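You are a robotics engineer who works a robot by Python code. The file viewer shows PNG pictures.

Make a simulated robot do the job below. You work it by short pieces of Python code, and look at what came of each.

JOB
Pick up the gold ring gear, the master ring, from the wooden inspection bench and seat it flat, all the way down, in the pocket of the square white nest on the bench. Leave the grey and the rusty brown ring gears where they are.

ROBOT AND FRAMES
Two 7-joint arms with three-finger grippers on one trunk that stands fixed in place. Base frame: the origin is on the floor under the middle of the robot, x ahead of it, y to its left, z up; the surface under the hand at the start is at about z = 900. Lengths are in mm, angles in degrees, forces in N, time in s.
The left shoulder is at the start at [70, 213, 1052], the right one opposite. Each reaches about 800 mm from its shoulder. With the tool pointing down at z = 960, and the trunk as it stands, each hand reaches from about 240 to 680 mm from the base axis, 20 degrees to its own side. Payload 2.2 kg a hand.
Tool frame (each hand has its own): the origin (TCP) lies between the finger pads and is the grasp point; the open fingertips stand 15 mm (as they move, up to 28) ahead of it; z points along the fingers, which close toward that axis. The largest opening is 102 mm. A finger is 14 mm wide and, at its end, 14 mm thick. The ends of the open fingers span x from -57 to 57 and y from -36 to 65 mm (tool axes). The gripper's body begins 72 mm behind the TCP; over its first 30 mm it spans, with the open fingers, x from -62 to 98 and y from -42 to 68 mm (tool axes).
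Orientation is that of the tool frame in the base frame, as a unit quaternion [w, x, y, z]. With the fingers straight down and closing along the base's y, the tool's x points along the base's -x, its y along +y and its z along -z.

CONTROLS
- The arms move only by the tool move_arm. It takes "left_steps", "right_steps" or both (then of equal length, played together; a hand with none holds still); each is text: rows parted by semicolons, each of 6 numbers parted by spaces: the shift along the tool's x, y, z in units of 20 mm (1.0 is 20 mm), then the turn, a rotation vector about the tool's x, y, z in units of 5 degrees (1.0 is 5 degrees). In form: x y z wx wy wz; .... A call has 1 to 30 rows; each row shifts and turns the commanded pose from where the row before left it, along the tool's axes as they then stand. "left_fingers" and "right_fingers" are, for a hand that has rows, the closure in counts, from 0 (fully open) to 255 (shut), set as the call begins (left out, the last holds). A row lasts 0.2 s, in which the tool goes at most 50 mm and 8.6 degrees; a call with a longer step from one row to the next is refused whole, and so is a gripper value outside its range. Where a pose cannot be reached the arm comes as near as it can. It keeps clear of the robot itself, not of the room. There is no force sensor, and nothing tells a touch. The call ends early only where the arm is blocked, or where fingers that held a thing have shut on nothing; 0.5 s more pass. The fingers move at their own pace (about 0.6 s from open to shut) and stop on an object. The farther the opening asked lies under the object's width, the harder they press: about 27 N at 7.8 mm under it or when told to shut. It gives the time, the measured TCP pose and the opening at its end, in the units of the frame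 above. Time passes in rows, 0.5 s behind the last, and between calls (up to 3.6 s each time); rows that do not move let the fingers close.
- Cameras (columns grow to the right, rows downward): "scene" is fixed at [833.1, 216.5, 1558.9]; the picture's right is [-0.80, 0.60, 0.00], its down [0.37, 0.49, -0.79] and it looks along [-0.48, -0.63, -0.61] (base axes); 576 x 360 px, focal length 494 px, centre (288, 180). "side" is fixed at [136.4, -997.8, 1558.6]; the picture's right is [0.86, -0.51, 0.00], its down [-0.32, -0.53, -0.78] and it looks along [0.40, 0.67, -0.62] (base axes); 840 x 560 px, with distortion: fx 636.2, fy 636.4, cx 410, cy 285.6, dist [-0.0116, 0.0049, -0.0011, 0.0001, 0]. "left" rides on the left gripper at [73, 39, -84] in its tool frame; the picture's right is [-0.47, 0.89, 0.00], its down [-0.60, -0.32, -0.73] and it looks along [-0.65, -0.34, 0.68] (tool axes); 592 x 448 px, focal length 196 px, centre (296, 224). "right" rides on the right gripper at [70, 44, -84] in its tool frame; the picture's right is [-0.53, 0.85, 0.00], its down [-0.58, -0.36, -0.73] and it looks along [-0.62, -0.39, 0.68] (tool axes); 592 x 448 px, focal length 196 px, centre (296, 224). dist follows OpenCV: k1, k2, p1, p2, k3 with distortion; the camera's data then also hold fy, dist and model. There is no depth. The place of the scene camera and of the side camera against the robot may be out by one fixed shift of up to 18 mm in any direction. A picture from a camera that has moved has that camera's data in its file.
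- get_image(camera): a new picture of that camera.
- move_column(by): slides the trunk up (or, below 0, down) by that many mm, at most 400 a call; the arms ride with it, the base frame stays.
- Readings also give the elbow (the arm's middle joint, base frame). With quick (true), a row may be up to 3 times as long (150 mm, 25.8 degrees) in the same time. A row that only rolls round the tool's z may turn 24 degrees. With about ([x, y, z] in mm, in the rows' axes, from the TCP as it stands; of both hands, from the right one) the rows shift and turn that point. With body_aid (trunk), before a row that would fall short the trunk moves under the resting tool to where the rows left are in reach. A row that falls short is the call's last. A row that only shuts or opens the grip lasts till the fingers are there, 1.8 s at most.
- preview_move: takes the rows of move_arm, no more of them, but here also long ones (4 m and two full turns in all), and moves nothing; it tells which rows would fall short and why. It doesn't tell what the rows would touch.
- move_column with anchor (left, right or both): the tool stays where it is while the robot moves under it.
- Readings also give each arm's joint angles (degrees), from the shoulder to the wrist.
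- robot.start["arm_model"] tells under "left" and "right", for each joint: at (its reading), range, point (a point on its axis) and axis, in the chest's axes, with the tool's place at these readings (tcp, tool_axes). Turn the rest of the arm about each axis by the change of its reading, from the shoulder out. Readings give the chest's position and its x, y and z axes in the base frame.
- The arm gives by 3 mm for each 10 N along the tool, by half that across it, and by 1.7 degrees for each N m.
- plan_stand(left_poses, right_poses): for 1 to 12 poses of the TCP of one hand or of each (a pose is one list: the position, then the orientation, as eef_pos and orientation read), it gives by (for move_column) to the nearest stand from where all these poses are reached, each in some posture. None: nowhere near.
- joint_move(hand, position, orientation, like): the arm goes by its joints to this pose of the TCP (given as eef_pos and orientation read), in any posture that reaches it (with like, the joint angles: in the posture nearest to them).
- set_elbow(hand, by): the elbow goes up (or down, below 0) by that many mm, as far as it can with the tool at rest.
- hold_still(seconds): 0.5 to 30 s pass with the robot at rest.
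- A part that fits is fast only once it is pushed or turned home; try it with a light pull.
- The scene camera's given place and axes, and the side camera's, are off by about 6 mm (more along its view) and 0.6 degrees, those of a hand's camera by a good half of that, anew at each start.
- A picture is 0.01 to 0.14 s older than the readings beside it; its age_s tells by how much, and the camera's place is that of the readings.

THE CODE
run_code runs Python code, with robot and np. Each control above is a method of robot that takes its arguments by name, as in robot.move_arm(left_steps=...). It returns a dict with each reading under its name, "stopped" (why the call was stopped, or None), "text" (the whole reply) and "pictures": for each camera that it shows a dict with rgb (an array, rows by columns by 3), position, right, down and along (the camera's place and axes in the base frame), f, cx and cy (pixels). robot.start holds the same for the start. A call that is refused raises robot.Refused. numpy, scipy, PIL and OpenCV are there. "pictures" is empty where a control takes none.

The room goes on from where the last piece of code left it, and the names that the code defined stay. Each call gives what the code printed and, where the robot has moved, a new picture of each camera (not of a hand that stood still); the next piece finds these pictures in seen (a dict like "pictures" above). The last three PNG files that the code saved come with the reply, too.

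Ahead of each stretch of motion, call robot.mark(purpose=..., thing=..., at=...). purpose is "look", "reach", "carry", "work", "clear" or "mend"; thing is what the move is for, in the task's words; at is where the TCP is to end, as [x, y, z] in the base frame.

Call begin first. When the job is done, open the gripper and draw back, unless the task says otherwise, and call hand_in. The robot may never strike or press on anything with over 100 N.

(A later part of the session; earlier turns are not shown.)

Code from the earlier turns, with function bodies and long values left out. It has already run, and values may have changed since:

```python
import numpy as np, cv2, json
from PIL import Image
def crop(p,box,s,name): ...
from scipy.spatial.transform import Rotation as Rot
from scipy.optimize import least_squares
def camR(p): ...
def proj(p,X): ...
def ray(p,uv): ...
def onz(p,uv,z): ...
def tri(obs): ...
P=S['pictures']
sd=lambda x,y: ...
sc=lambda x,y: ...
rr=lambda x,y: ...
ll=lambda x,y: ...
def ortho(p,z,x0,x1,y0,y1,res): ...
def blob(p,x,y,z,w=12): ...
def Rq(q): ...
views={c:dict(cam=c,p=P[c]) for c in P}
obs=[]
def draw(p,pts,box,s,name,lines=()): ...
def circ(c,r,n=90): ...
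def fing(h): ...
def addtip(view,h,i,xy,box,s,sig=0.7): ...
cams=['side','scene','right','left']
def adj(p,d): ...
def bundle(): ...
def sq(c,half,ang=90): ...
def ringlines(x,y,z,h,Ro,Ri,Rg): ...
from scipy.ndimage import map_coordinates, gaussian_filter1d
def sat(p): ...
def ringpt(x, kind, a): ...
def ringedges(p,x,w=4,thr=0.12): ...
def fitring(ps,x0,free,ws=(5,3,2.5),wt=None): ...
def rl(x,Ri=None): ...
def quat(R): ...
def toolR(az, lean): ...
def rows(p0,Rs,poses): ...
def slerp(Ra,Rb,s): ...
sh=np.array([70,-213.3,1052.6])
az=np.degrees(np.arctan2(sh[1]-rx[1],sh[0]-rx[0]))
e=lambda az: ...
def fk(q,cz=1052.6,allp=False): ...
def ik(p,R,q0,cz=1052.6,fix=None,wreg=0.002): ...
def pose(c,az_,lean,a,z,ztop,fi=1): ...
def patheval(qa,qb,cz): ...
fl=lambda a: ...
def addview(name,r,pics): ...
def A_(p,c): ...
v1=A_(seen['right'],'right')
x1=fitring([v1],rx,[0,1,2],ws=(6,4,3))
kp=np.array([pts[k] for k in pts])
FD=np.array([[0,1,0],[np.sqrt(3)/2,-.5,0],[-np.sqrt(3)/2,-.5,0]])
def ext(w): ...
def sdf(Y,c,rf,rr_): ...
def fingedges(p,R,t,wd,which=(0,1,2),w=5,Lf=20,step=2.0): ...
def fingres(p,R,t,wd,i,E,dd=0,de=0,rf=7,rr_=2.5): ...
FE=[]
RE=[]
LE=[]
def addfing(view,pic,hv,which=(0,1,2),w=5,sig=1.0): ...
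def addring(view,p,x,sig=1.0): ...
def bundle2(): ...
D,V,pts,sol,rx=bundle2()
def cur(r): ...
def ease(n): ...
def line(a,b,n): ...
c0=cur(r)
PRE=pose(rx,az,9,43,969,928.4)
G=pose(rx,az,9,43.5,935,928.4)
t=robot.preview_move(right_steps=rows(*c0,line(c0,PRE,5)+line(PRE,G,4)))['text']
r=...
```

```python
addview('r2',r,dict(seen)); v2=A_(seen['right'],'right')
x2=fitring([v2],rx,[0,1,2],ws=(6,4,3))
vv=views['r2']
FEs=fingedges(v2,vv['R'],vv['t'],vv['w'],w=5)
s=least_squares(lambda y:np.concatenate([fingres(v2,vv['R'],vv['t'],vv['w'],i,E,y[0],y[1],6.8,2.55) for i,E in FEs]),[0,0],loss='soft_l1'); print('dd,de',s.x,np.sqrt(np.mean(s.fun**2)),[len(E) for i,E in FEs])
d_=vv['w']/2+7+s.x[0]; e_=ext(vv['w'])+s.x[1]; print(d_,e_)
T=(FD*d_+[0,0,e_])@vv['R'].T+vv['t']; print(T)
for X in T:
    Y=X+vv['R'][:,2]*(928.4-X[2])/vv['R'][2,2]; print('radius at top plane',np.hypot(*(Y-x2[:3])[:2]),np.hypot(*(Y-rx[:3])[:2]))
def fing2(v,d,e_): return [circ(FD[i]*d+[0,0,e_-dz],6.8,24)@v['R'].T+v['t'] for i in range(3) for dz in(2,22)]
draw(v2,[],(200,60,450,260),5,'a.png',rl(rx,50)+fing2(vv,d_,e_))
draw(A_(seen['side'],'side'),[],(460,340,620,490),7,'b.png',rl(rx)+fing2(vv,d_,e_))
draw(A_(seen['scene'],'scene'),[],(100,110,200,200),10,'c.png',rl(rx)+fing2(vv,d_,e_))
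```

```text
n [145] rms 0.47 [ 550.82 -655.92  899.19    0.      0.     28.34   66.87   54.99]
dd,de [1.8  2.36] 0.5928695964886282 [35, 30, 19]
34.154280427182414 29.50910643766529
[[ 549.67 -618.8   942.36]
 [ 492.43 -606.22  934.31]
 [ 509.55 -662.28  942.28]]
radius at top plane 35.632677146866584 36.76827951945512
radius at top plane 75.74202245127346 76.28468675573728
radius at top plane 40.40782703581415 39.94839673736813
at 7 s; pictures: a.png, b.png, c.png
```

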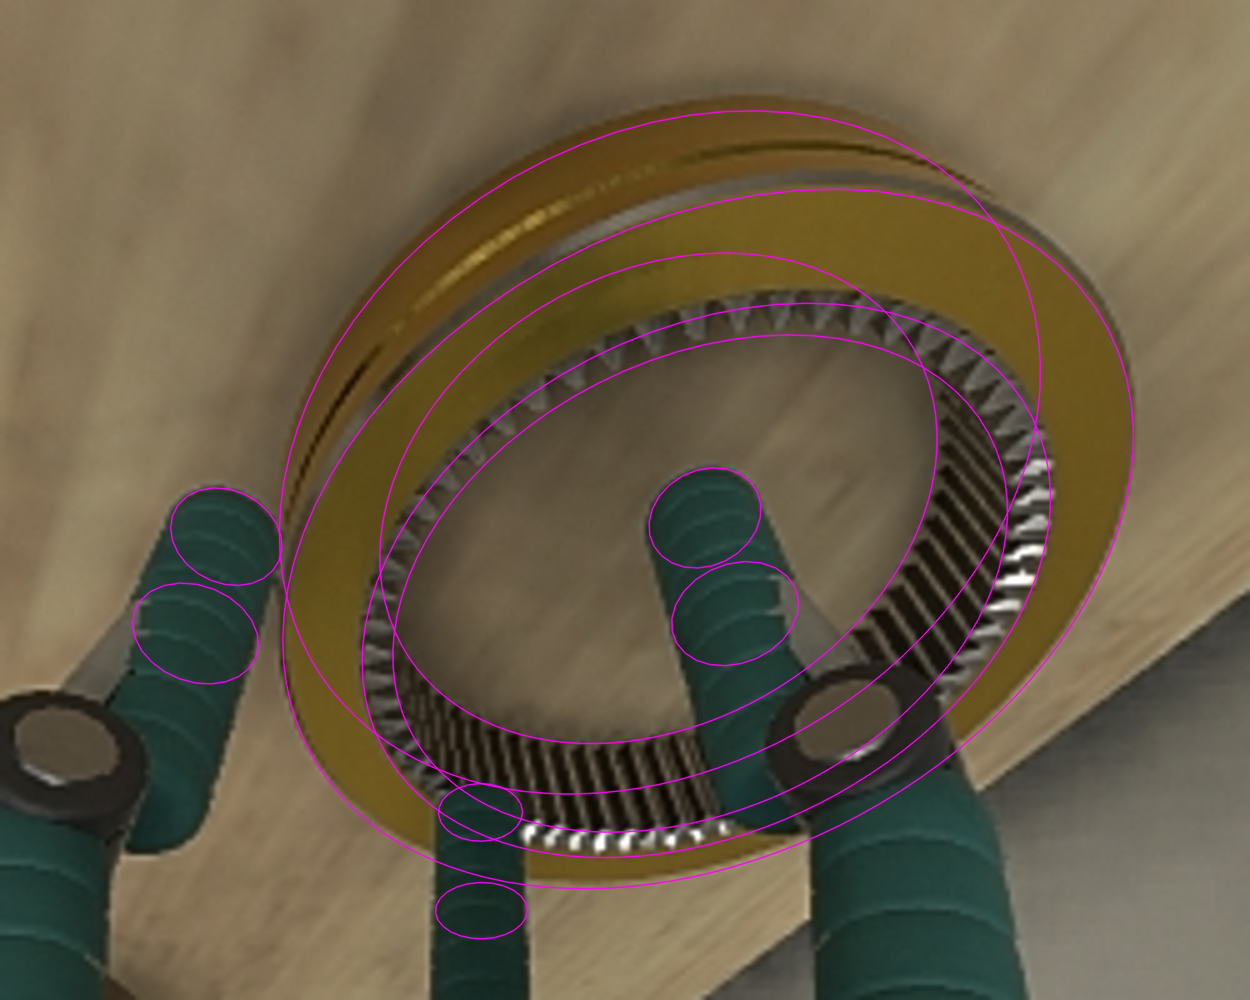

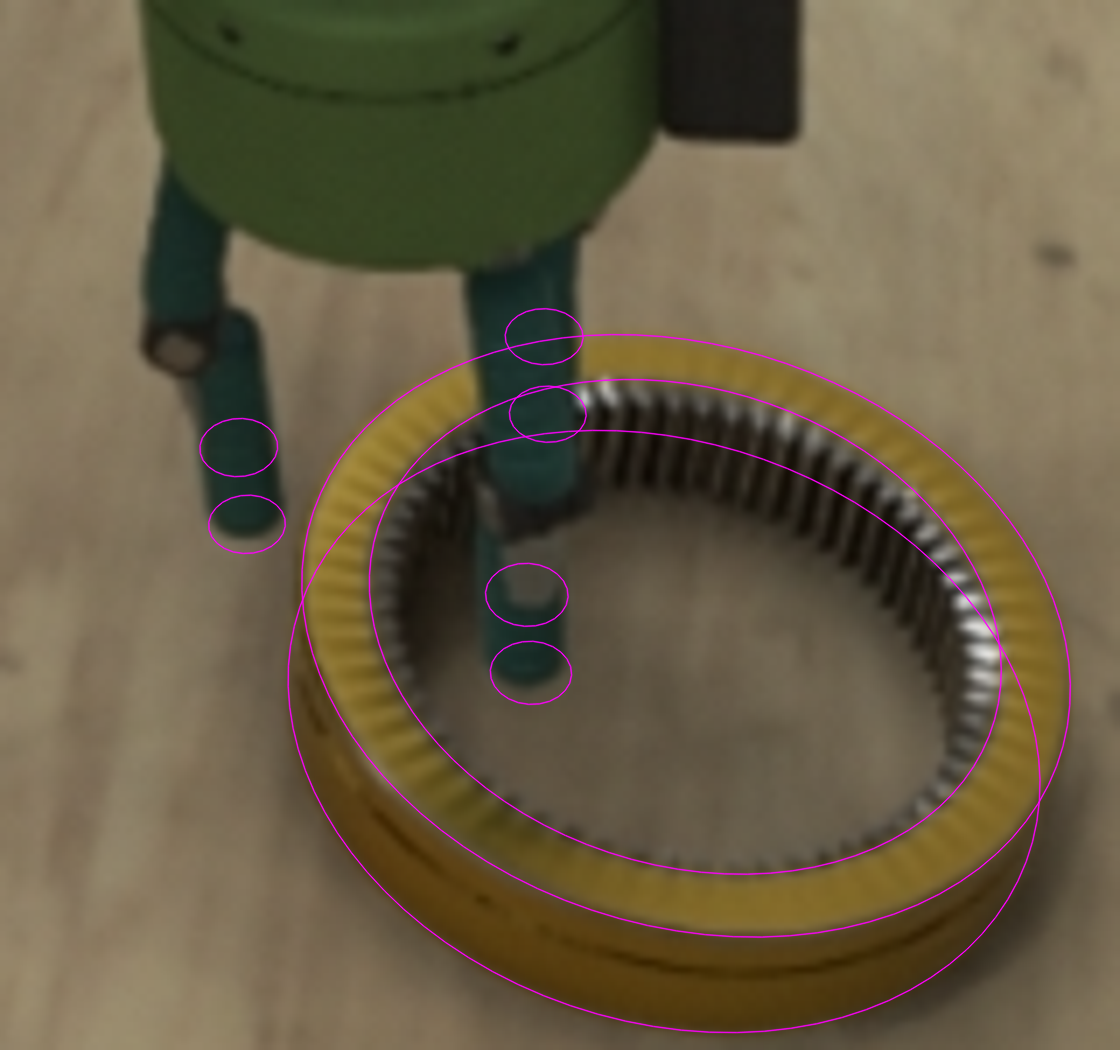

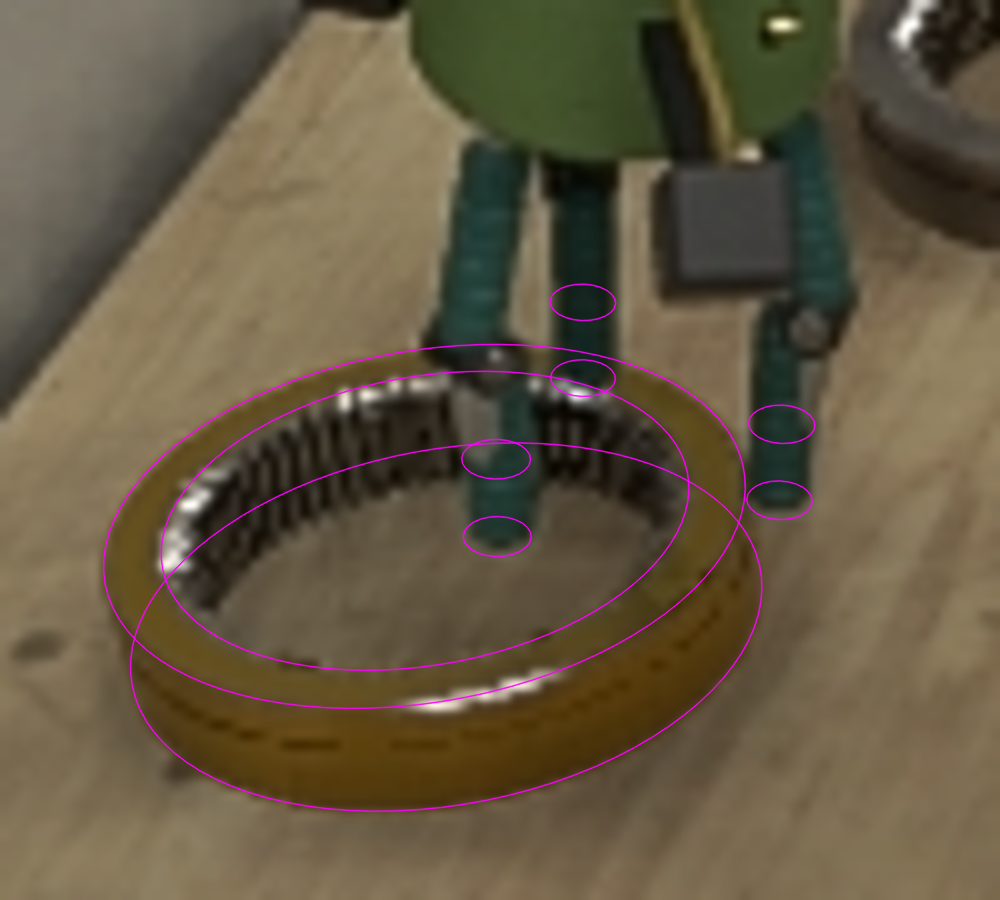

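```python
addfing('r2',seen['right'],'r2',w=5); addfing('side',seen['side'],'r2',(1,2),w=2.5); addfing('scene',seen['scene'],'r2',(0,1),w=2.5)
addring('r2',v2,x2)
for k,uv in((5,(543,44)),(6,(504,123)),(11,(178,229))):
    X=onz(v2,np.array(uv),900)[0]; obs.append(('r2',('k',k),blob(v2,X[0],X[1],900),0.4))
def bundle3():
    ks=sorted({o[1][1] for o in obs if o[1][0]=='k'})
    k0=np.concatenate([pts[('k',k)][:2] for k in ks])
    hv=[v for v in views if views[v]['cam'] in('left','right')]
    x0=np.r_[np.concatenate([D[c] for c in cams]),sol.x[24:30],rx[[0,1,5,6,7]],1,0,7,2.5,68.7,922.,81,1,0,1,0,k0,np.zeros(6*len(hv))]
    n0=46+len(k0)
    def unpack(x):
        D={c:x[6*i:6*i+6] for i,c in enumerate(cams)}; V={}; H={}
        for v in views:
            p=adj(views[v]['p'],D[views[v]['cam']])
            if v in hv:
                j=n0+6*hv.index(v); dR=Rot.from_rotvec(np.radians(x[j+3:j+6])).as_matrix(); t=views[v]['t']
                p['position']=t+x[j:j+3]+dR@(p['position']-t)
                for a in('right','down','along'): p[a]=dR@p[a]
                H[v]=(dR@views[v]['R'],t+x[j:j+3])
            V[v]=p
        pts={('k',k):np.r_[x[46+2*j:48+2*j],x[24]] for j,k in enumerate(ks)}
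        for i in range(4):
            a=np.radians(x[29]-90*i); pts[('s',i)]=np.array([x[25]+x[28]*np.cos(a),x[26]+x[28]*np.sin(a),x[27]])
        return D,V,H,pts,np.r_[x[30:32],x[24],0,0,x[32:35]]
    def f(x,show=False):
        D,V,H,pts,ring=unpack(x); r=[]
        for v,k,uv,s in obs:
            r.append((proj(V[v],pts[k])[0]-uv)/s)
            if show and np.abs(r[-1]).max()>1.5: print(v,k,r[-1]*s)
        for v,h,i,E,s in FE:
            w=views[h]['w']; dd=x[35:37] if w>80 else x[42:44] if w>47 else x[44:46]
            r.append(fingres(V[v],*H[h],w,i,E,*dd,*x[37:39])/s)
            if show: print(v,h,i,'%.2f %.2f'%(r[-1].mean(),r[-1].std()),end=' | ')
        for v,kind,a,uv,n,s in RE:
            r.append(((proj(V[v],ringpt(ring,kind,a))-uv)*n).sum(1)/s)
            if show: print(v,kind,'%.2f %.2f'%(r[-1].mean(),r[-1].std()),end=' | ')
        for v,side_,inner,uv,s in LE:
            a=np.radians(x[29]+45+90*side_); X=onz(V[v],uv,x[40])
            r.append(((X[:,:2]-x[25:27])@[np.cos(a),np.sin(a)]-(x[39] if inner else x[41]))/s)
            if show: print(v,side_,inner,'%.2f %.2f'%(r[-1].mean()*s,r[-1].std()*s),end=' | ')
        for c in cams: r.append(D[c]/([10,10,12,.5,.5,.5] if c in('side','scene') else [3,3,4,.35,.35,.35]))
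        r.append(x[n0:]/np.tile([.4,.4,.4,.1,.1,.1],len(hv)))
        r.append([(x[24]-900)/10,x[35]/2,x[36]/2,(x[37]-7)/.5,(x[38]-2.5)/1,(x[39]-68.7)/3,(x[40]-x[27]+1.3)/1,(x[41]-81)/3,*(x[42:46]/2)])
        return np.concatenate(r)
    s=least_squares(f,x0,loss='soft_l1',f_scale=1,max_nfev=25); f(s.x,True); print()
    sg=np.sqrt(np.diag(np.linalg.inv(s.jac.T@s.jac)))
    D_,V,H,pts_,ring=unpack(s.x)
    print('rms',np.sqrt(np.mean(s.fun**2)),'max',np.abs(s.fun).max()); print(D_); print('table,nest',s.x[24:30],'+-',sg[24:30]); print('ring',ring,sg[30:35]); print('finger',s.x[35:39],s.x[42:46],'pocket',s.x[39:42],sg[39:42]); print(hv,s.x[n0:].reshape(-1,6))
    return D_,V,H,pts_,s,ring
D,V,H,pts,sol,rx=bundle3()
d_=vv['w']/2+7+sol.x[42]; e_=ext(vv['w'])+sol.x[43]; print(d_,e_)
T=(FD*d_+[0,0,e_])@H['r2'][0].T+H['r2'][1]; print(T)
for X in T:
    Y=X+vv['R'][:,2]*(rx[2]+rx[5]-X[2])/vv['R'][2,2]; print('radius at top plane',np.hypot(*(Y-rx[:3])[:2]))
```

```text
left ('s', 0) [0.08 0.69]
left ('s', 1) [0.04 0.75]
r1 ('k', 11) [-1.11 -0.34]
r2 ('k', 11) [0.99 0.22]
right right 0 0.24 0.74 | right right 1 0.40 0.75 | right right 2 0.18 0.34 | left left 0 0.04 0.23 | left left 1 0.07 0.23 | left left 2 0.36 1.32 | r1 r1 0 -0.73 0.90 | r1 r1 1 -0.36 1.18 | r1 r1 2 -0.41 0.36 | side right 0 -0.10 0.14 | side right 1 -0.11 0.22 | side right 2 -0.07 0.17 | scene right 0 -0.05 0.27 | scene right 1 -0.08 0.22 | scene right 2 0.03 0.32 | scene left 1 -0.02 0.15 | scene left 2 0.02 0.21 | side r1 0 -0.05 0.35 | side r1 1 0.07 0.11 | scene r1 0 -0.13 0.16 | scene r1 1 -0.12 0.20 | scene r1 2 -0.24 0.12 | r2 r2 0 0.07 0.66 | r2 r2 1 0.13 0.48 | r2 r2 2 0.14 0.19 | side r2 1 -0.40 0.51 | side r2 2 -0.96 0.33 | scene r2 0 -0.03 0.41 | scene r2 1 -0.07 0.19 | side top 0.07 0.31 | side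 bot 0.01 0.22 | side in -0.23 0.31 | scene top 0.15 0.14 | scene bot 0.12 0.11 | scene in 0.18 0.24 | right top -0.08 0.23 | right bot 0.15 0.15 | right in 0.09 0.18 | r1 top 0.04 0.21 | r1 bot -0.20 0.16 | r1 in 0.01 0.41 | r2 top 0.16 0.35 | r2 bot -0.25 0.13 | r2 in 0.10 0.44 | 
rms 0.562566834276501 max 6.8281508121735195
{'side': array([-4.48,  5.66,  0.47,  0.04,  0.21,  0.04]), 'scene': array([ 3.51,  7.69,  9.54, -0.2 ,  0.28, -0.12]), 'right': array([ 0.21, -0.46,  3.8 , -0.21,  0.25,  0.24]), 'left': array([-0.53,  3.01,  5.85, -0.02, -0.26,  0.03])}
table,nest [ 899.18  685.57 -361.37  922.27  107.09   89.96] +- [1.52 0.66 0.6  1.56 0.3  0.16]
ring [ 550.86 -657.07  899.18    0.      0.     28.2    66.99   55.09] [0.38 0.56 0.32 0.18 0.14]
finger [ 1.08 -1.06  6.79 -0.59] [ 1.68  0.47 -0.    0.  ] pocket [ 68.7  920.99  81.  ] [3.   1.86 3.  ]
['right', 'left', 'r1', 'r2'] [[ 0.02 -0.01 -0.19  0.03 -0.14  0.02]
 [-0.09  0.13  0.01 -0.    0.01 -0.04]
 [ 0.12  0.24 -0.15  0.24  0.03 -0.  ]
 [-0.04 -0.47  0.6  -0.06  0.07 -0.01]]
34.03359467706408 27.618905966948983
[[ 549.27 -619.14  944.76]
 [ 492.22 -606.6   936.8 ]
 [ 509.28 -662.45  944.78]]
radius at top plane 36.087957639480095
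radius at top plane 75.88200618397988
radius at top plane 40.19439627516525
at 7 s; pictures: none, as the robot has not moved
```

```python
rel=[]
for v in('right','r1','r2'):
    u=views[v]; rel.append((u['R'].T@(u['p']['position']-u['t']),u['R'].T@camR(u['p']))); print(v,rel[-1][0],np.degrees(Rot.from_matrix(rel[0][1].T@rel[-1][1]).as_rotvec()))
mt=np.mean([a for a,b in rel],0); mR=Rot.from_matrix([b for a,b in rel]).mean().as_matrix()
def rigid(v):
    u=views[v]; p=u['p']; Rb=camR(p)@mR.T; R=slerp(u['R'],Rb,.5); t=(u['t']+p['position']-Rb@mt)/2
    q=dict(p); q['position']=t+R@mt; q['right'],q['down'],q['along']=(R@mR).T; u.update(R=R,t=t,p=q)
for v in('right','r1','r2'): rigid(v)
D,V,H,pts,sol,rx=bundle3()
d_=vv['w']/2+7+sol.x[42]; e_=ext(vv['w'])+sol.x[43]; print(d_,e_,H['r2'][1])
T=(FD*d_+[0,0,e_])@H['r2'][0].T+H['r2'][1]; print(T)
for X in T:
    Y=X+vv['R'][:,2]*(rx[2]+rx[5]-X[2])/vv['R'][2,2]; print('radius at top plane',np.hypot(*(Y-rx[:3])[:2]))
```

```text
right [ 69.76  45.   -82.36] [0. 0. 0.]
r1 [ 68.2   44.43 -83.59] [ 0.02 -0.07 -0.06]
r2 [ 70.57  45.02 -83.36] [0.1  0.11 0.02]
right ('s', 0) [0.11 0.65]
left ('s', 0) [0.04 0.66]
left ('s', 1) [0.01 0.74]
r1 ('k', 11) [-1.01 -0.34]
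r2 ('k', 11) [0.83 0.23]
right right 0 0.06 0.26 | right right 1 0.08 0.19 | right right 2 -0.10 0.13 | left left 0 0.07 0.21 | left left 1 0.12 0.22 | left left 2 0.32 1.41 | r1 r1 0 -0.01 0.20 | r1 r1 1 0.05 0.18 | r1 r1 2 -0.10 0.13 | side right 0 -0.13 0.09 | side right 1 -0.09 0.16 | side right 2 -0.08 0.15 | scene right 0 -0.09 0.20 | scene right 1 -0.12 0.17 | scene right 2 -0.01 0.27 | scene left 1 -0.01 0.11 | scene left 2 0.04 0.20 | side r1 0 -0.13 0.17 | side r1 1 0.01 0.10 | scene r1 0 -0.08 0.13 | scene r1 1 -0.09 0.12 | scene r1 2 -0.17 0.08 | r2 r2 0 -0.13 0.64 | r2 r2 1 -0.08 0.44 | r2 r2 2 -0.06 0.14 | side r2 1 -0.08 0.20 | side r2 2 -0.18 0.13 | scene r2 0 0.04 0.21 | scene r2 1 -0.03 0.24 | side top 0.05 0.30 | side bot 0.02 0.22 | side in -0.23 0.32 | scene top 0.14 0.14 | scene bot 0.10 0.11 | scene in 0.19 0.24 | right top -0.08 0.22 | right bot 0.16 0.13 | right in 0.08 0.18 | r1 top -0.02 0.23 | r1 bot -0.33 0.14 | r1 in 0.10 0.38 | r2 top 0.22 0.35 | r2 bot -0.14 0.14 | r2 in 0.01 0.45 | 
rms 0.38469818522533195 max 7.223999409659113
{'side': array([-4.05,  6.06,  0.4 ,  0.08,  0.18,  0.02]), 'scene': array([ 3.64,  7.61,  9.56, -0.18,  0.27, -0.12]), 'right': array([ 0.09,  0.37,  3.59, -0.15,  0.29,  0.19]), 'left': array([-0.53,  3.65,  5.25,  0.02, -0.26,  0.01])}
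table,nest [ 899.68  685.42 -361.34  922.77  107.06   89.98] +- [1.44 0.63 0.53 1.48 0.3  0.16]
ring [ 550.74 -657.15  899.68    0.      0.     28.22   66.93   55.06] [0.38 0.41 0.31 0.17 0.14]
finger [ 1.14 -0.35  6.81  2.34] [ 1.15 -0.17  0.   -0.  ] pocket [ 68.7  921.47  81.  ] [3.   1.79 3.  ]
['right', 'left', 'r1', 'r2'] [[ 0.07 -0.12 -0.08  0.02 -0.1  -0.01]
 [-0.06  0.15 -0.02 -0.01 -0.01 -0.04]
 [-0.09  0.   -0.14  0.05  0.03 -0.02]
 [ 0.09 -0.03  0.32 -0.05  0.01  0.04]]
33.500763262264556 26.982739353499532 [ 513.93 -625.47  969.15]
[[ 548.89 -618.18  945.17]
 [ 492.74 -605.91  937.24]
 [ 509.6  -660.87  945.1 ]]
radius at top plane 37.14272708214366
radius at top plane 75.9095697879345
radius at top plane 39.497251173596844
at 7 s; pictures: none, as the robot has not moved
```

```python
c0=(H['r2'][1].copy(),PRE[1])
W=[pose(rx,az,9,a_,z_,928.0) for a_,z_ in((43.3,966),(43.5,959),(43.8,949),(44.6,939.5),(45.2,935.2))]
t=robot.preview_move(right_steps=rows(*c0,W))['text']; print(t)
if 'every row' in t:
    robot.mark(purpose='reach',thing='gold ring gear',at=fl(W[-1][0]))
    r=robot.move_arm(right_steps=rows(*c0,W)); print(r['right_eef_pos'],r['right_orientation'],r['right_width'],r['stopped'],W[-1][0])
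    CMD=W[-1]; r_down=r
    if r['stopped'] is None and np.linalg.norm(cur(r)[0]-CMD[0])<3.5:
        r=robot.move_arm(right_steps='0 0 0 0 0 0',right_fingers=210); print(r['text'])
```

```text
every row is in reach
[515.3, -624.7, 935.1] [0.078, 0.591, 0.803, -0.008] 50.7 None [ 516.66 -625.74  935.2 ]
clock: 9.6
left_eef_pos: [412.4, -2.8, 1318.0]
left_orientation: [0.0, -0.001, 1.0, -0.001]
left_width: 99.7
left_joint angles: [144.2, -1.2, -105.6, 47.0, 141.9, -115.2, 52.7]
left_elbow: [252.1, 179.2, 1392.5]
right_eef_pos: [514.1, -623.7, 934.2]
right_orientation: [0.067, 0.593, 0.803, -0.008]
right_width: 34.6
right_joint angles: [83.6, 55.2, -71.8, 27.1, -105.0, 85.0, -136.1]
right_elbow: [266.2, -445.6, 1140.9]
right joints allow a turn about the tool's z of: [310.0, -30.0]
trunk travel left (down, up): [-689.0, 251.0]
chest position: [-0.0, 0.2, 1152.4]
chest axes: [[1.0, 0.0, 0.0003], [0.0, 1.0, -0.0002], [-0.0003, 0.0002, 1.0]]
at 10 s; pictures: scene, right, side
```

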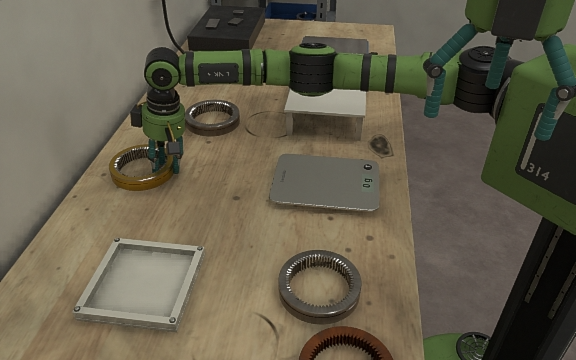

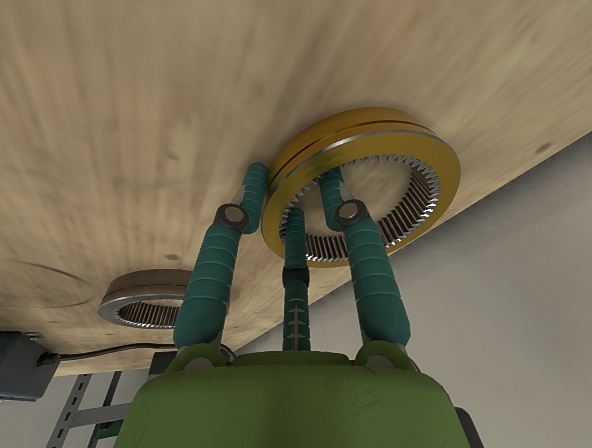

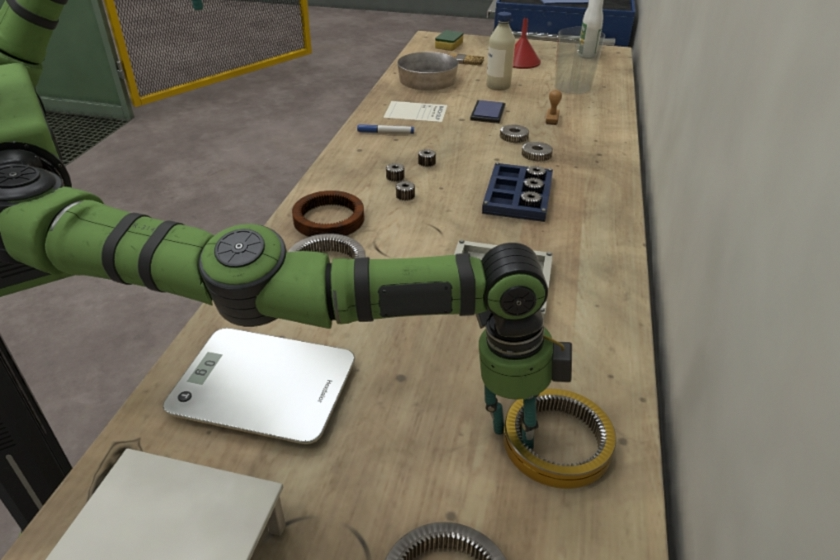

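```python
def handview(r,pics):
    views['tmp']=dict(cam='right',p=pics['right'],R=Rq(r['right_orientation']),t=np.array(r['right_eef_pos']),pics=dict(pics),w=r['right_width']); rigid('tmp'); return views.pop('tmp')
h3=handview(r,seen); v3=A_(h3['p'],'right'); s3=A_(seen['side'],'side'); c3=A_(seen['scene'],'scene')
x0=rx.copy(); x0[:2]+=[3,-3]
xa=fitring([s3,c3],x0,[0,1,2,3,4]); x3=fitring([v3],xa,[0,1,2,3,4],ws=(6,4,3))
def inhand(x,h):
    Rr=Rot.from_rotvec(np.radians([x[3],x[4],0])).as_matrix(); return h['R'].T@(x[:3]-h['t']),h['R'].T@Rr[:,2]
c_,n_=inhand(x3,h3); print(c_,np.degrees(n_[:2]))
draw(v3,[],(200,90,480,300),5,'a.png',rl(x3,50)+fing2(h3,25.45,27.8))
draw(s3,[],(460,340,620,490),7,'b.png',rl(xa))
```

```text
n [159, 141] rms 0.45 [ 552.86 -660.11  899.54    0.02    0.34   28.22   66.93   55.06]
n [137] rms 0.46 [ 552.73 -659.32  899.48   -0.1     0.04   28.22   66.93   55.06]
[-40.37  23.13  42.23] [-6.63  3.92]
at 10 s; pictures: a.png, b.png
```

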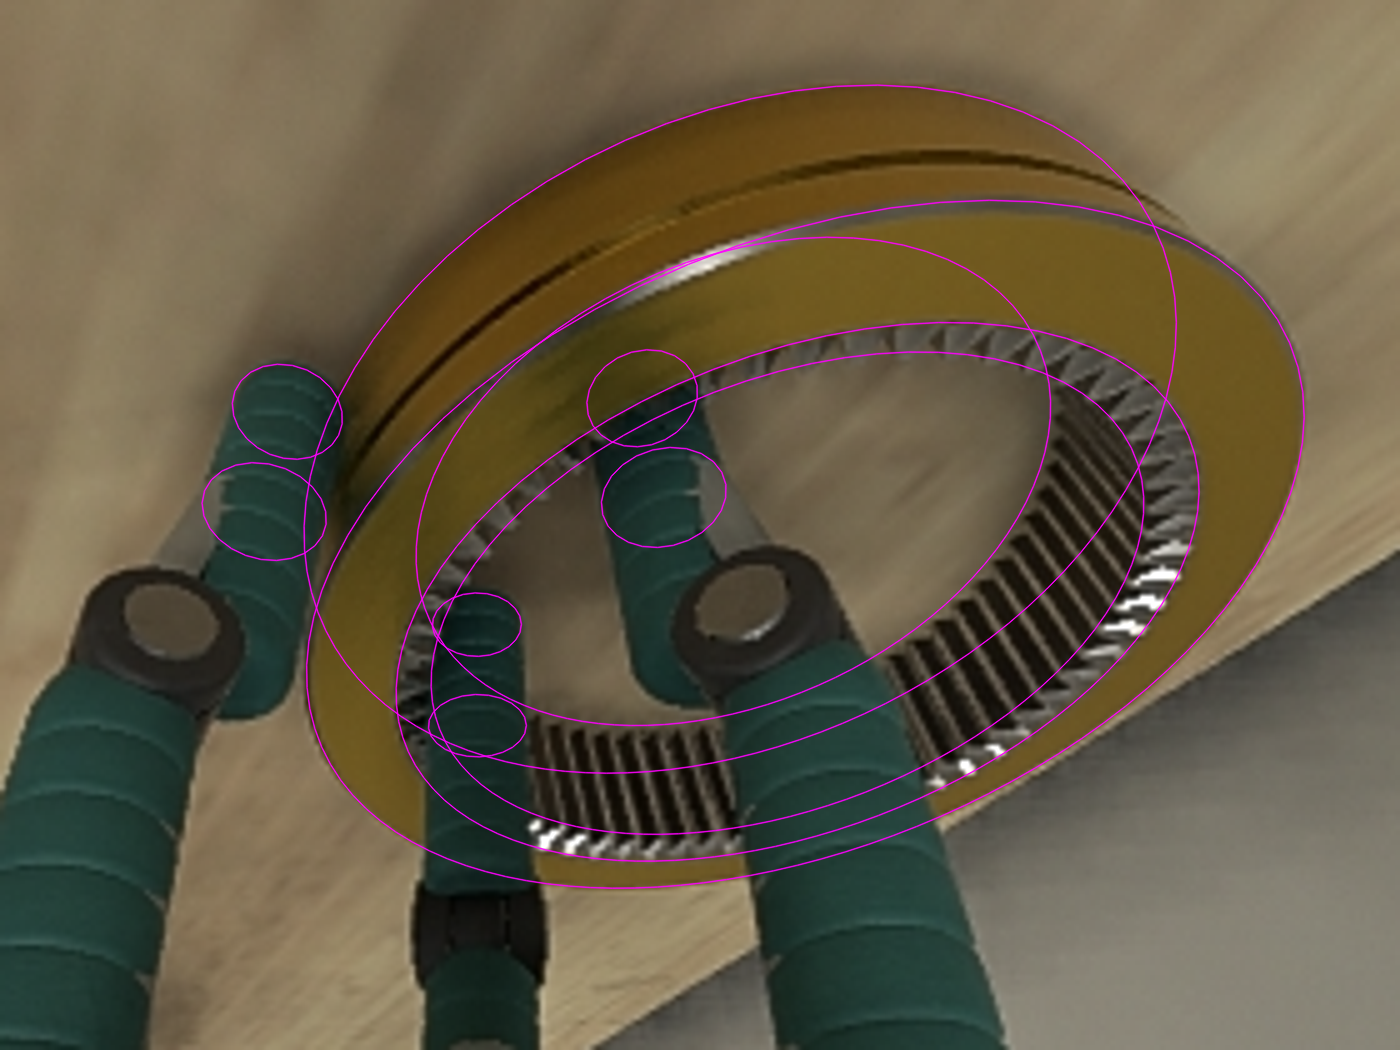

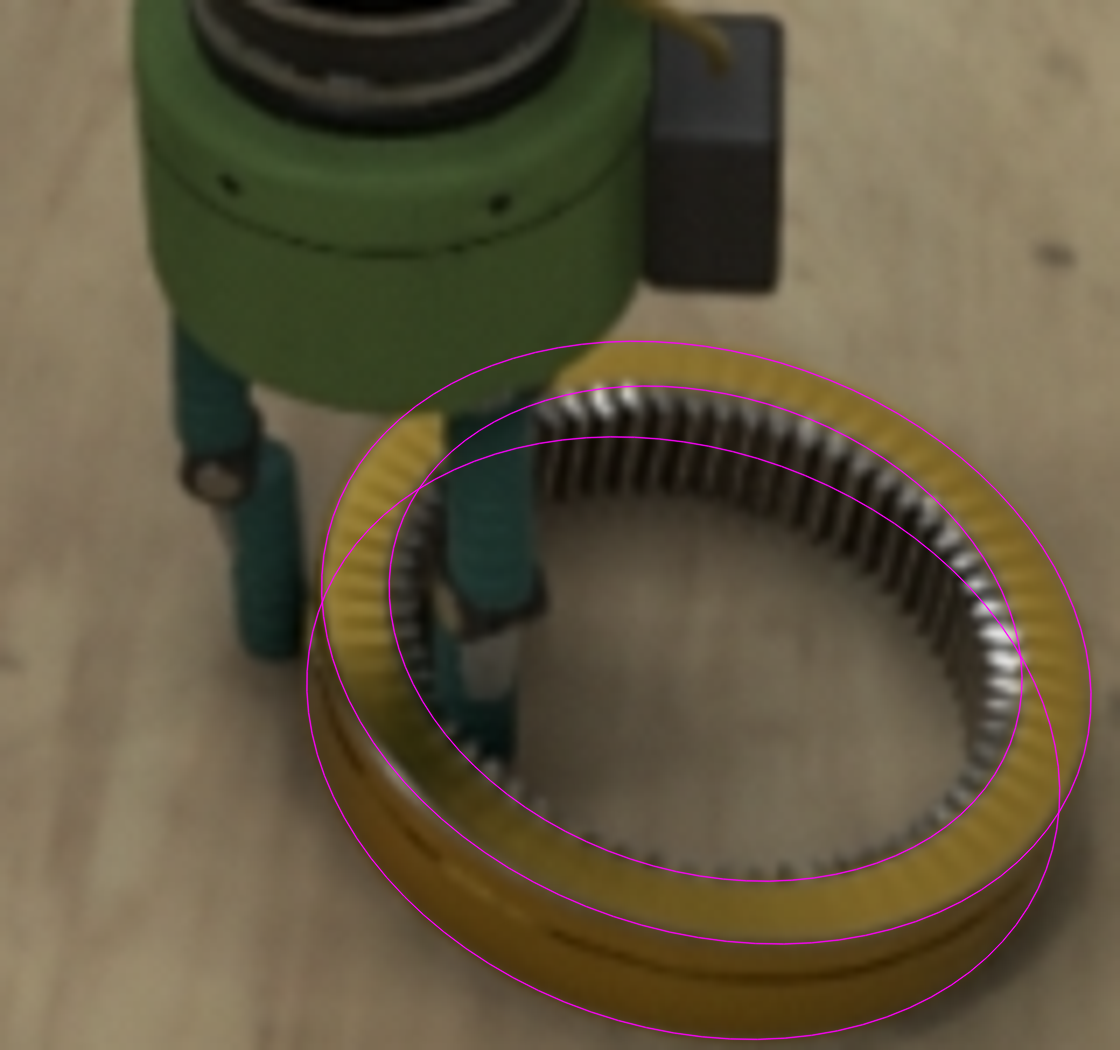

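```python
NC=sol.x[25:27].copy()
N=pose(NC,180,9,48.5,943.5,936.5)
dirn=(N[0]-CMD[0]); dirn[2]=0; dirn/=np.linalg.norm(dirn)
W=[(CMD[0]+[0,0,dz]+dirn*dh,slerp(CMD[1],N[1],dh/290)) for dz,dh in((3,0),(10,0),(20,1),(32,4),(42,10),(49,17),(52,21))]
t=robot.preview_move(right_steps=rows(*CMD,W+line(W[-1],(N[0]+[0,0,35],N[1]),10)+[N]))['text']; print(t)
if 'every row' in t:
    robot.mark(purpose='carry',thing='gold ring gear',at=fl(N[0]))
    r=robot.move_arm(right_steps=rows(*CMD,W)); CMD=W[-1]; print(r['text']); print(CMD[0],np.array(quat(CMD[1])).round(4).tolist())
```

```text
every row is in reach
clock: 11.6
left_eef_pos: [414.3, -3.9, 1315.6]
left_orientation: [0.0, -0.001, 1.0, 0.0]
left_width: 99.7
left_joint angles: [144.2, -1.2, -105.6, 47.1, 141.9, -115.1, 52.8]
left_elbow: [252.1, 179.2, 1392.5]
right_eef_pos: [527.8, -608.5, 986.7]
right_orientation: [0.077, 0.568, 0.819, -0.006]
right_width: 16.0
right_joint angles: [89.6, 56.4, -72.4, 33.8, -107.0, 90.7, -134.5]
right_elbow: [260.7, -448.8, 1159.1]
right joints allow a turn about the tool's z of: [310.0, -30.0]
trunk travel left (down, up): [-690.0, 250.0]
chest position: [0.5, -0.5, 1152.0]
chest axes: [[1.0, 0.0, -0.0008], [0.0, 1.0, 0.001], [0.0008, -0.001, 1.0]]
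stopped in row 7 (right hand): the held thing left the tool; the commanded pose is now the measured one
[ 525.29 -606.6   987.2 ] [0.0782, 0.5688, 0.8187, -0.0065]
at 12 s; pictures: scene, right, side
```

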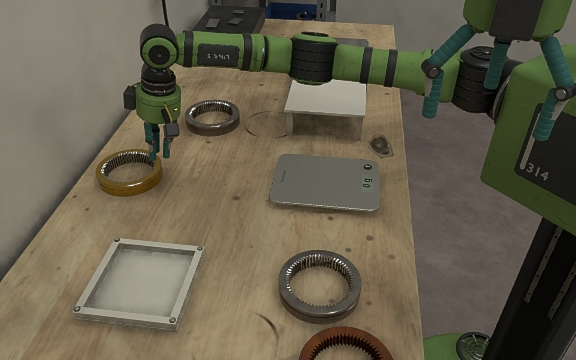

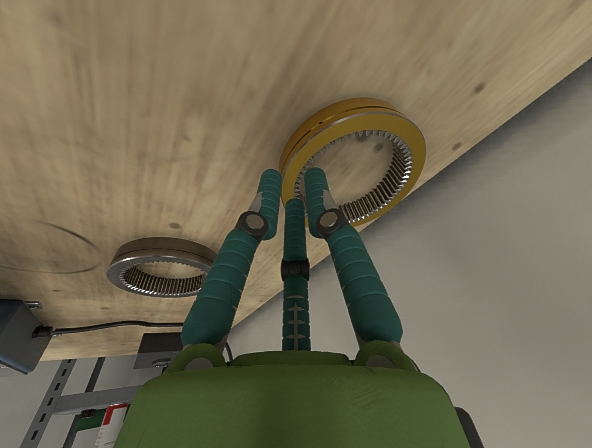

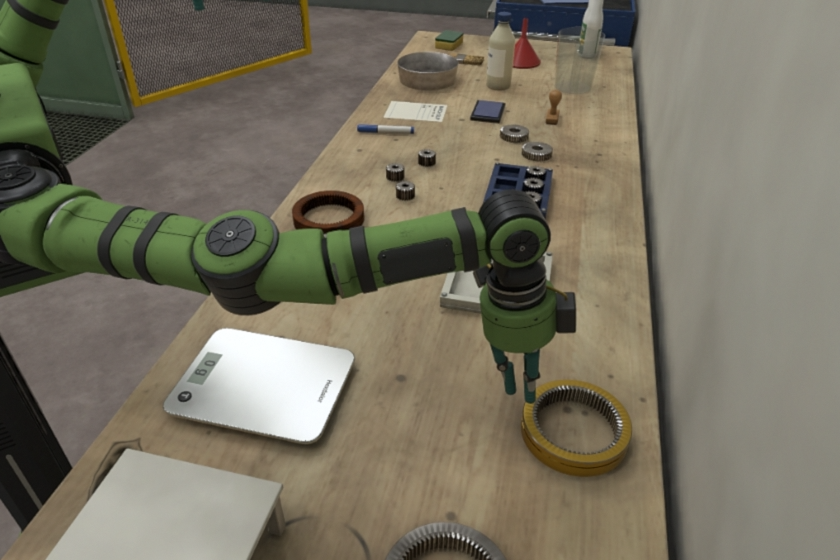

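```python
h4=handview(r,seen); v4=A_(h4['p'],'right'); s4=A_(seen['side'],'side'); c4=A_(seen['scene'],'scene'); r4=r
x0=rx.copy(); x0[:2]=onz(s4,[578,421],928)[0,:2]
xa=fitring([s4,c4],x0,[0,1,2,3,4]); x4=fitring([v4],xa,[0,1,2,3,4],ws=(6,4,3))
print(np.hypot(*(x4[:2]-sh[:2])), h4['t'])
draw(v4,[],(230,70,480,270),5,'a.png',rl(x4,50))
draw(s4,[],(470,330,650,490),6,'b.png',rl(xa))
print(r_down['text'])
```

```text
n [171, 166] rms 0.29 [ 581.99 -658.57  899.57   -0.08    0.33   28.22   66.93   55.06]
n [132] rms 0.42 [ 582.27 -657.67  900.      0.07    0.36   28.22   66.93   55.06]
678.1476001865789 [ 528.11 -607.67  987.21]
clock: 8.0
left_eef_pos: [412.7, -3.2, 1317.9]
left_orientation: [0.0, -0.001, 1.0, 0.0]
left_width: 99.7
left_joint angles: [144.2, -1.2, -105.6, 47.0, 141.9, -115.2, 52.7]
left_elbow: [252.1, 179.2, 1392.5]
right_eef_pos: [515.3, -624.7, 935.1]
right_orientation: [0.078, 0.591, 0.803, -0.008]
right_width: 50.7
right_joint angles: [82.7, 57.1, -71.6, 31.2, -104.9, 84.2, -134.2]
right_elbow: [257.2, -450.0, 1138.1]
right joints allow a turn about the tool's z of: [300.0, -40.0]
trunk travel left (down, up): [-689.0, 251.0]
chest position: [0.3, -0.1, 1152.4]
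chest axes: [[1.0, 0.0, 0.0], [0.0, 1.0, 0.0001], [0.0, -0.0001, 1.0]]
at 12 s; pictures: a.png, b.png
```

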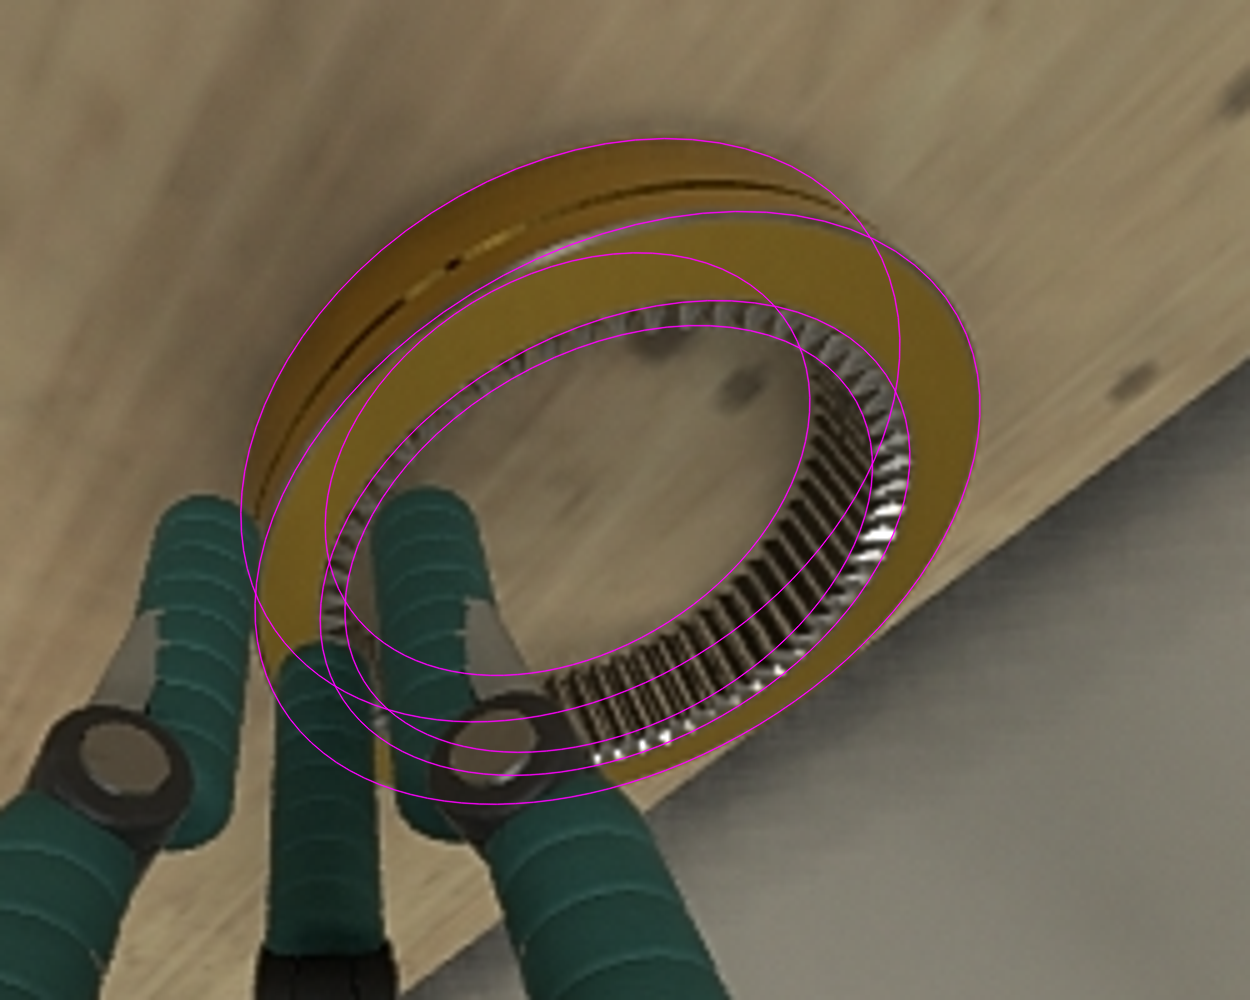

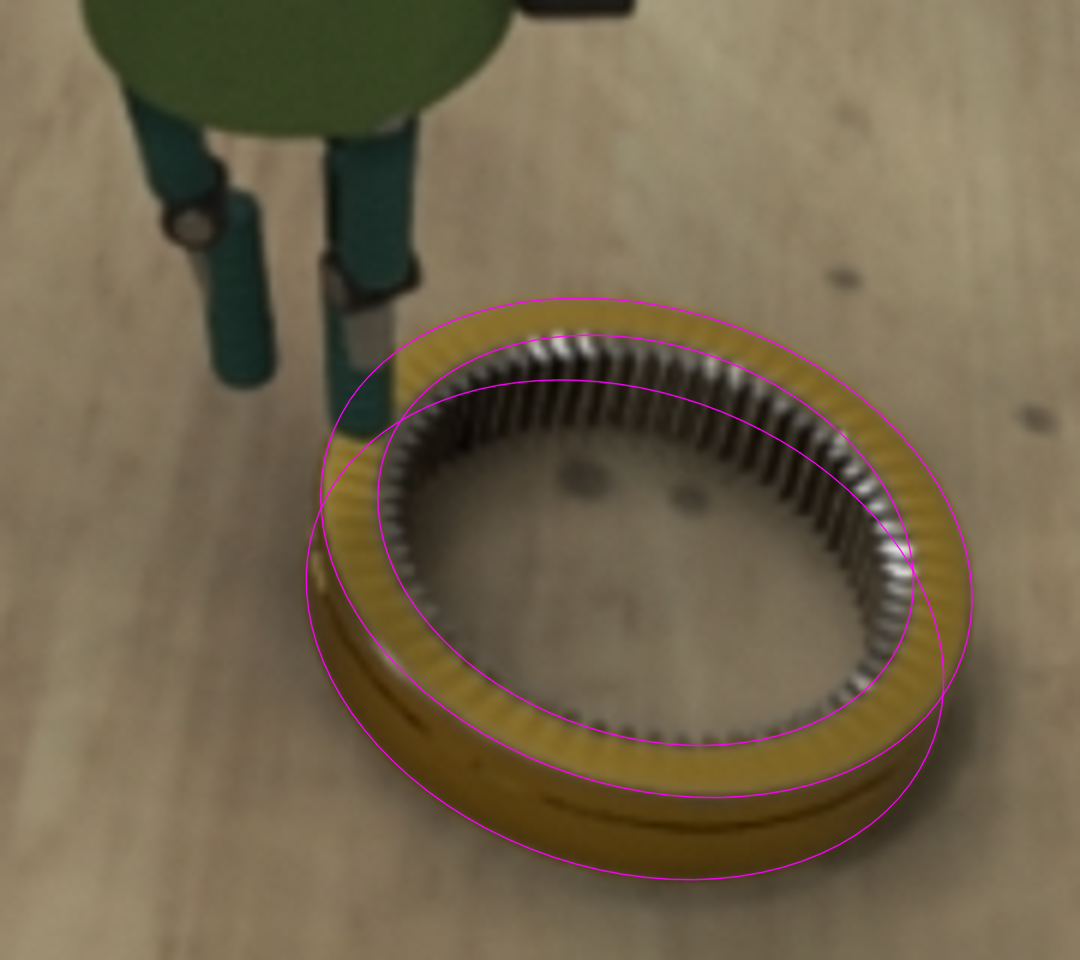

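```python
g_=robot.get_image(camera='right'); print(g_['text']); print(g_['pictures']['right']['position'],seen['right']['position'])
def plane_view(p,R,t,i,d,e_,off=0,res=0.1):
    us=np.arange(-14,24,res); zs=np.arange(-62,6,res)
    ZZ,UU=np.meshgrid(zs,us,indexing='ij'); tn=np.cross([0,0,1],FD[i])
    X=FD[i]*(d+UU.reshape(-1,1))+np.array([0,0,1])*(e_+ZZ.reshape(-1,1))+tn*off
    uv=proj(p,X@R.T+t)-0.5
    im=cv2.remap(p['rgb'],uv[:,0].reshape(ZZ.shape).astype('f4'),uv[:,1].reshape(ZZ.shape).astype('f4'),cv2.INTER_CUBIC)
    im=np.clip(255*(im/255.)**0.6,0,255).astype('u1')
    for z in range(0,60,10): cv2.line(im,(0,int((62-z)/res)),(im.shape[1],int((62-z)/res)),(255,0,255),1); cv2.putText(im,str(z),(2,int((62-z)/res)-3),0,.5,(255,255,0))
    for u in(-7,0,7,14): cv2.line(im,(int((u+14)/res),0),(int((u+14)/res),im.shape[0]),(255,255,0),1)
    o=R.T@(p['position']-t)-(FD[i]*d+[0,0,e_-25]); o/=np.linalg.norm(o); print(i,'view dir radial,tangent,up',np.array([o@FD[i],o@tn,-o[2]]))
    return im
ims=[plane_view(V['side'],*H['right'],2,57.95,15.2),plane_view(V['scene'],*H['left'],0,57.95,15.2),plane_view(V['scene'],*H['left'],2,57.95,15.2),plane_view(V['r1'],*H['r1'],1,57.95,15.2),plane_view(V['r2'],*H['r2'],1,33.5,27)]
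Image.fromarray(np.hstack(ims)).save('a.png')
```

```text
taken
[ 535.9 -518.2 1064.1] [ 535.9 -518.2 1064.1]
2 view dir radial,tangent,up [0.24 0.86 0.45]
0 view dir radial,tangent,up [0.3  0.76 0.58]
2 view dir radial,tangent,up [ 0.35 -0.73  0.59]
1 view dir radial,tangent,up [-0.21  0.69  0.69]
1 view dir radial,tangent,up [0.03 0.65 0.76]
at 12 s; pictures: a.png
```

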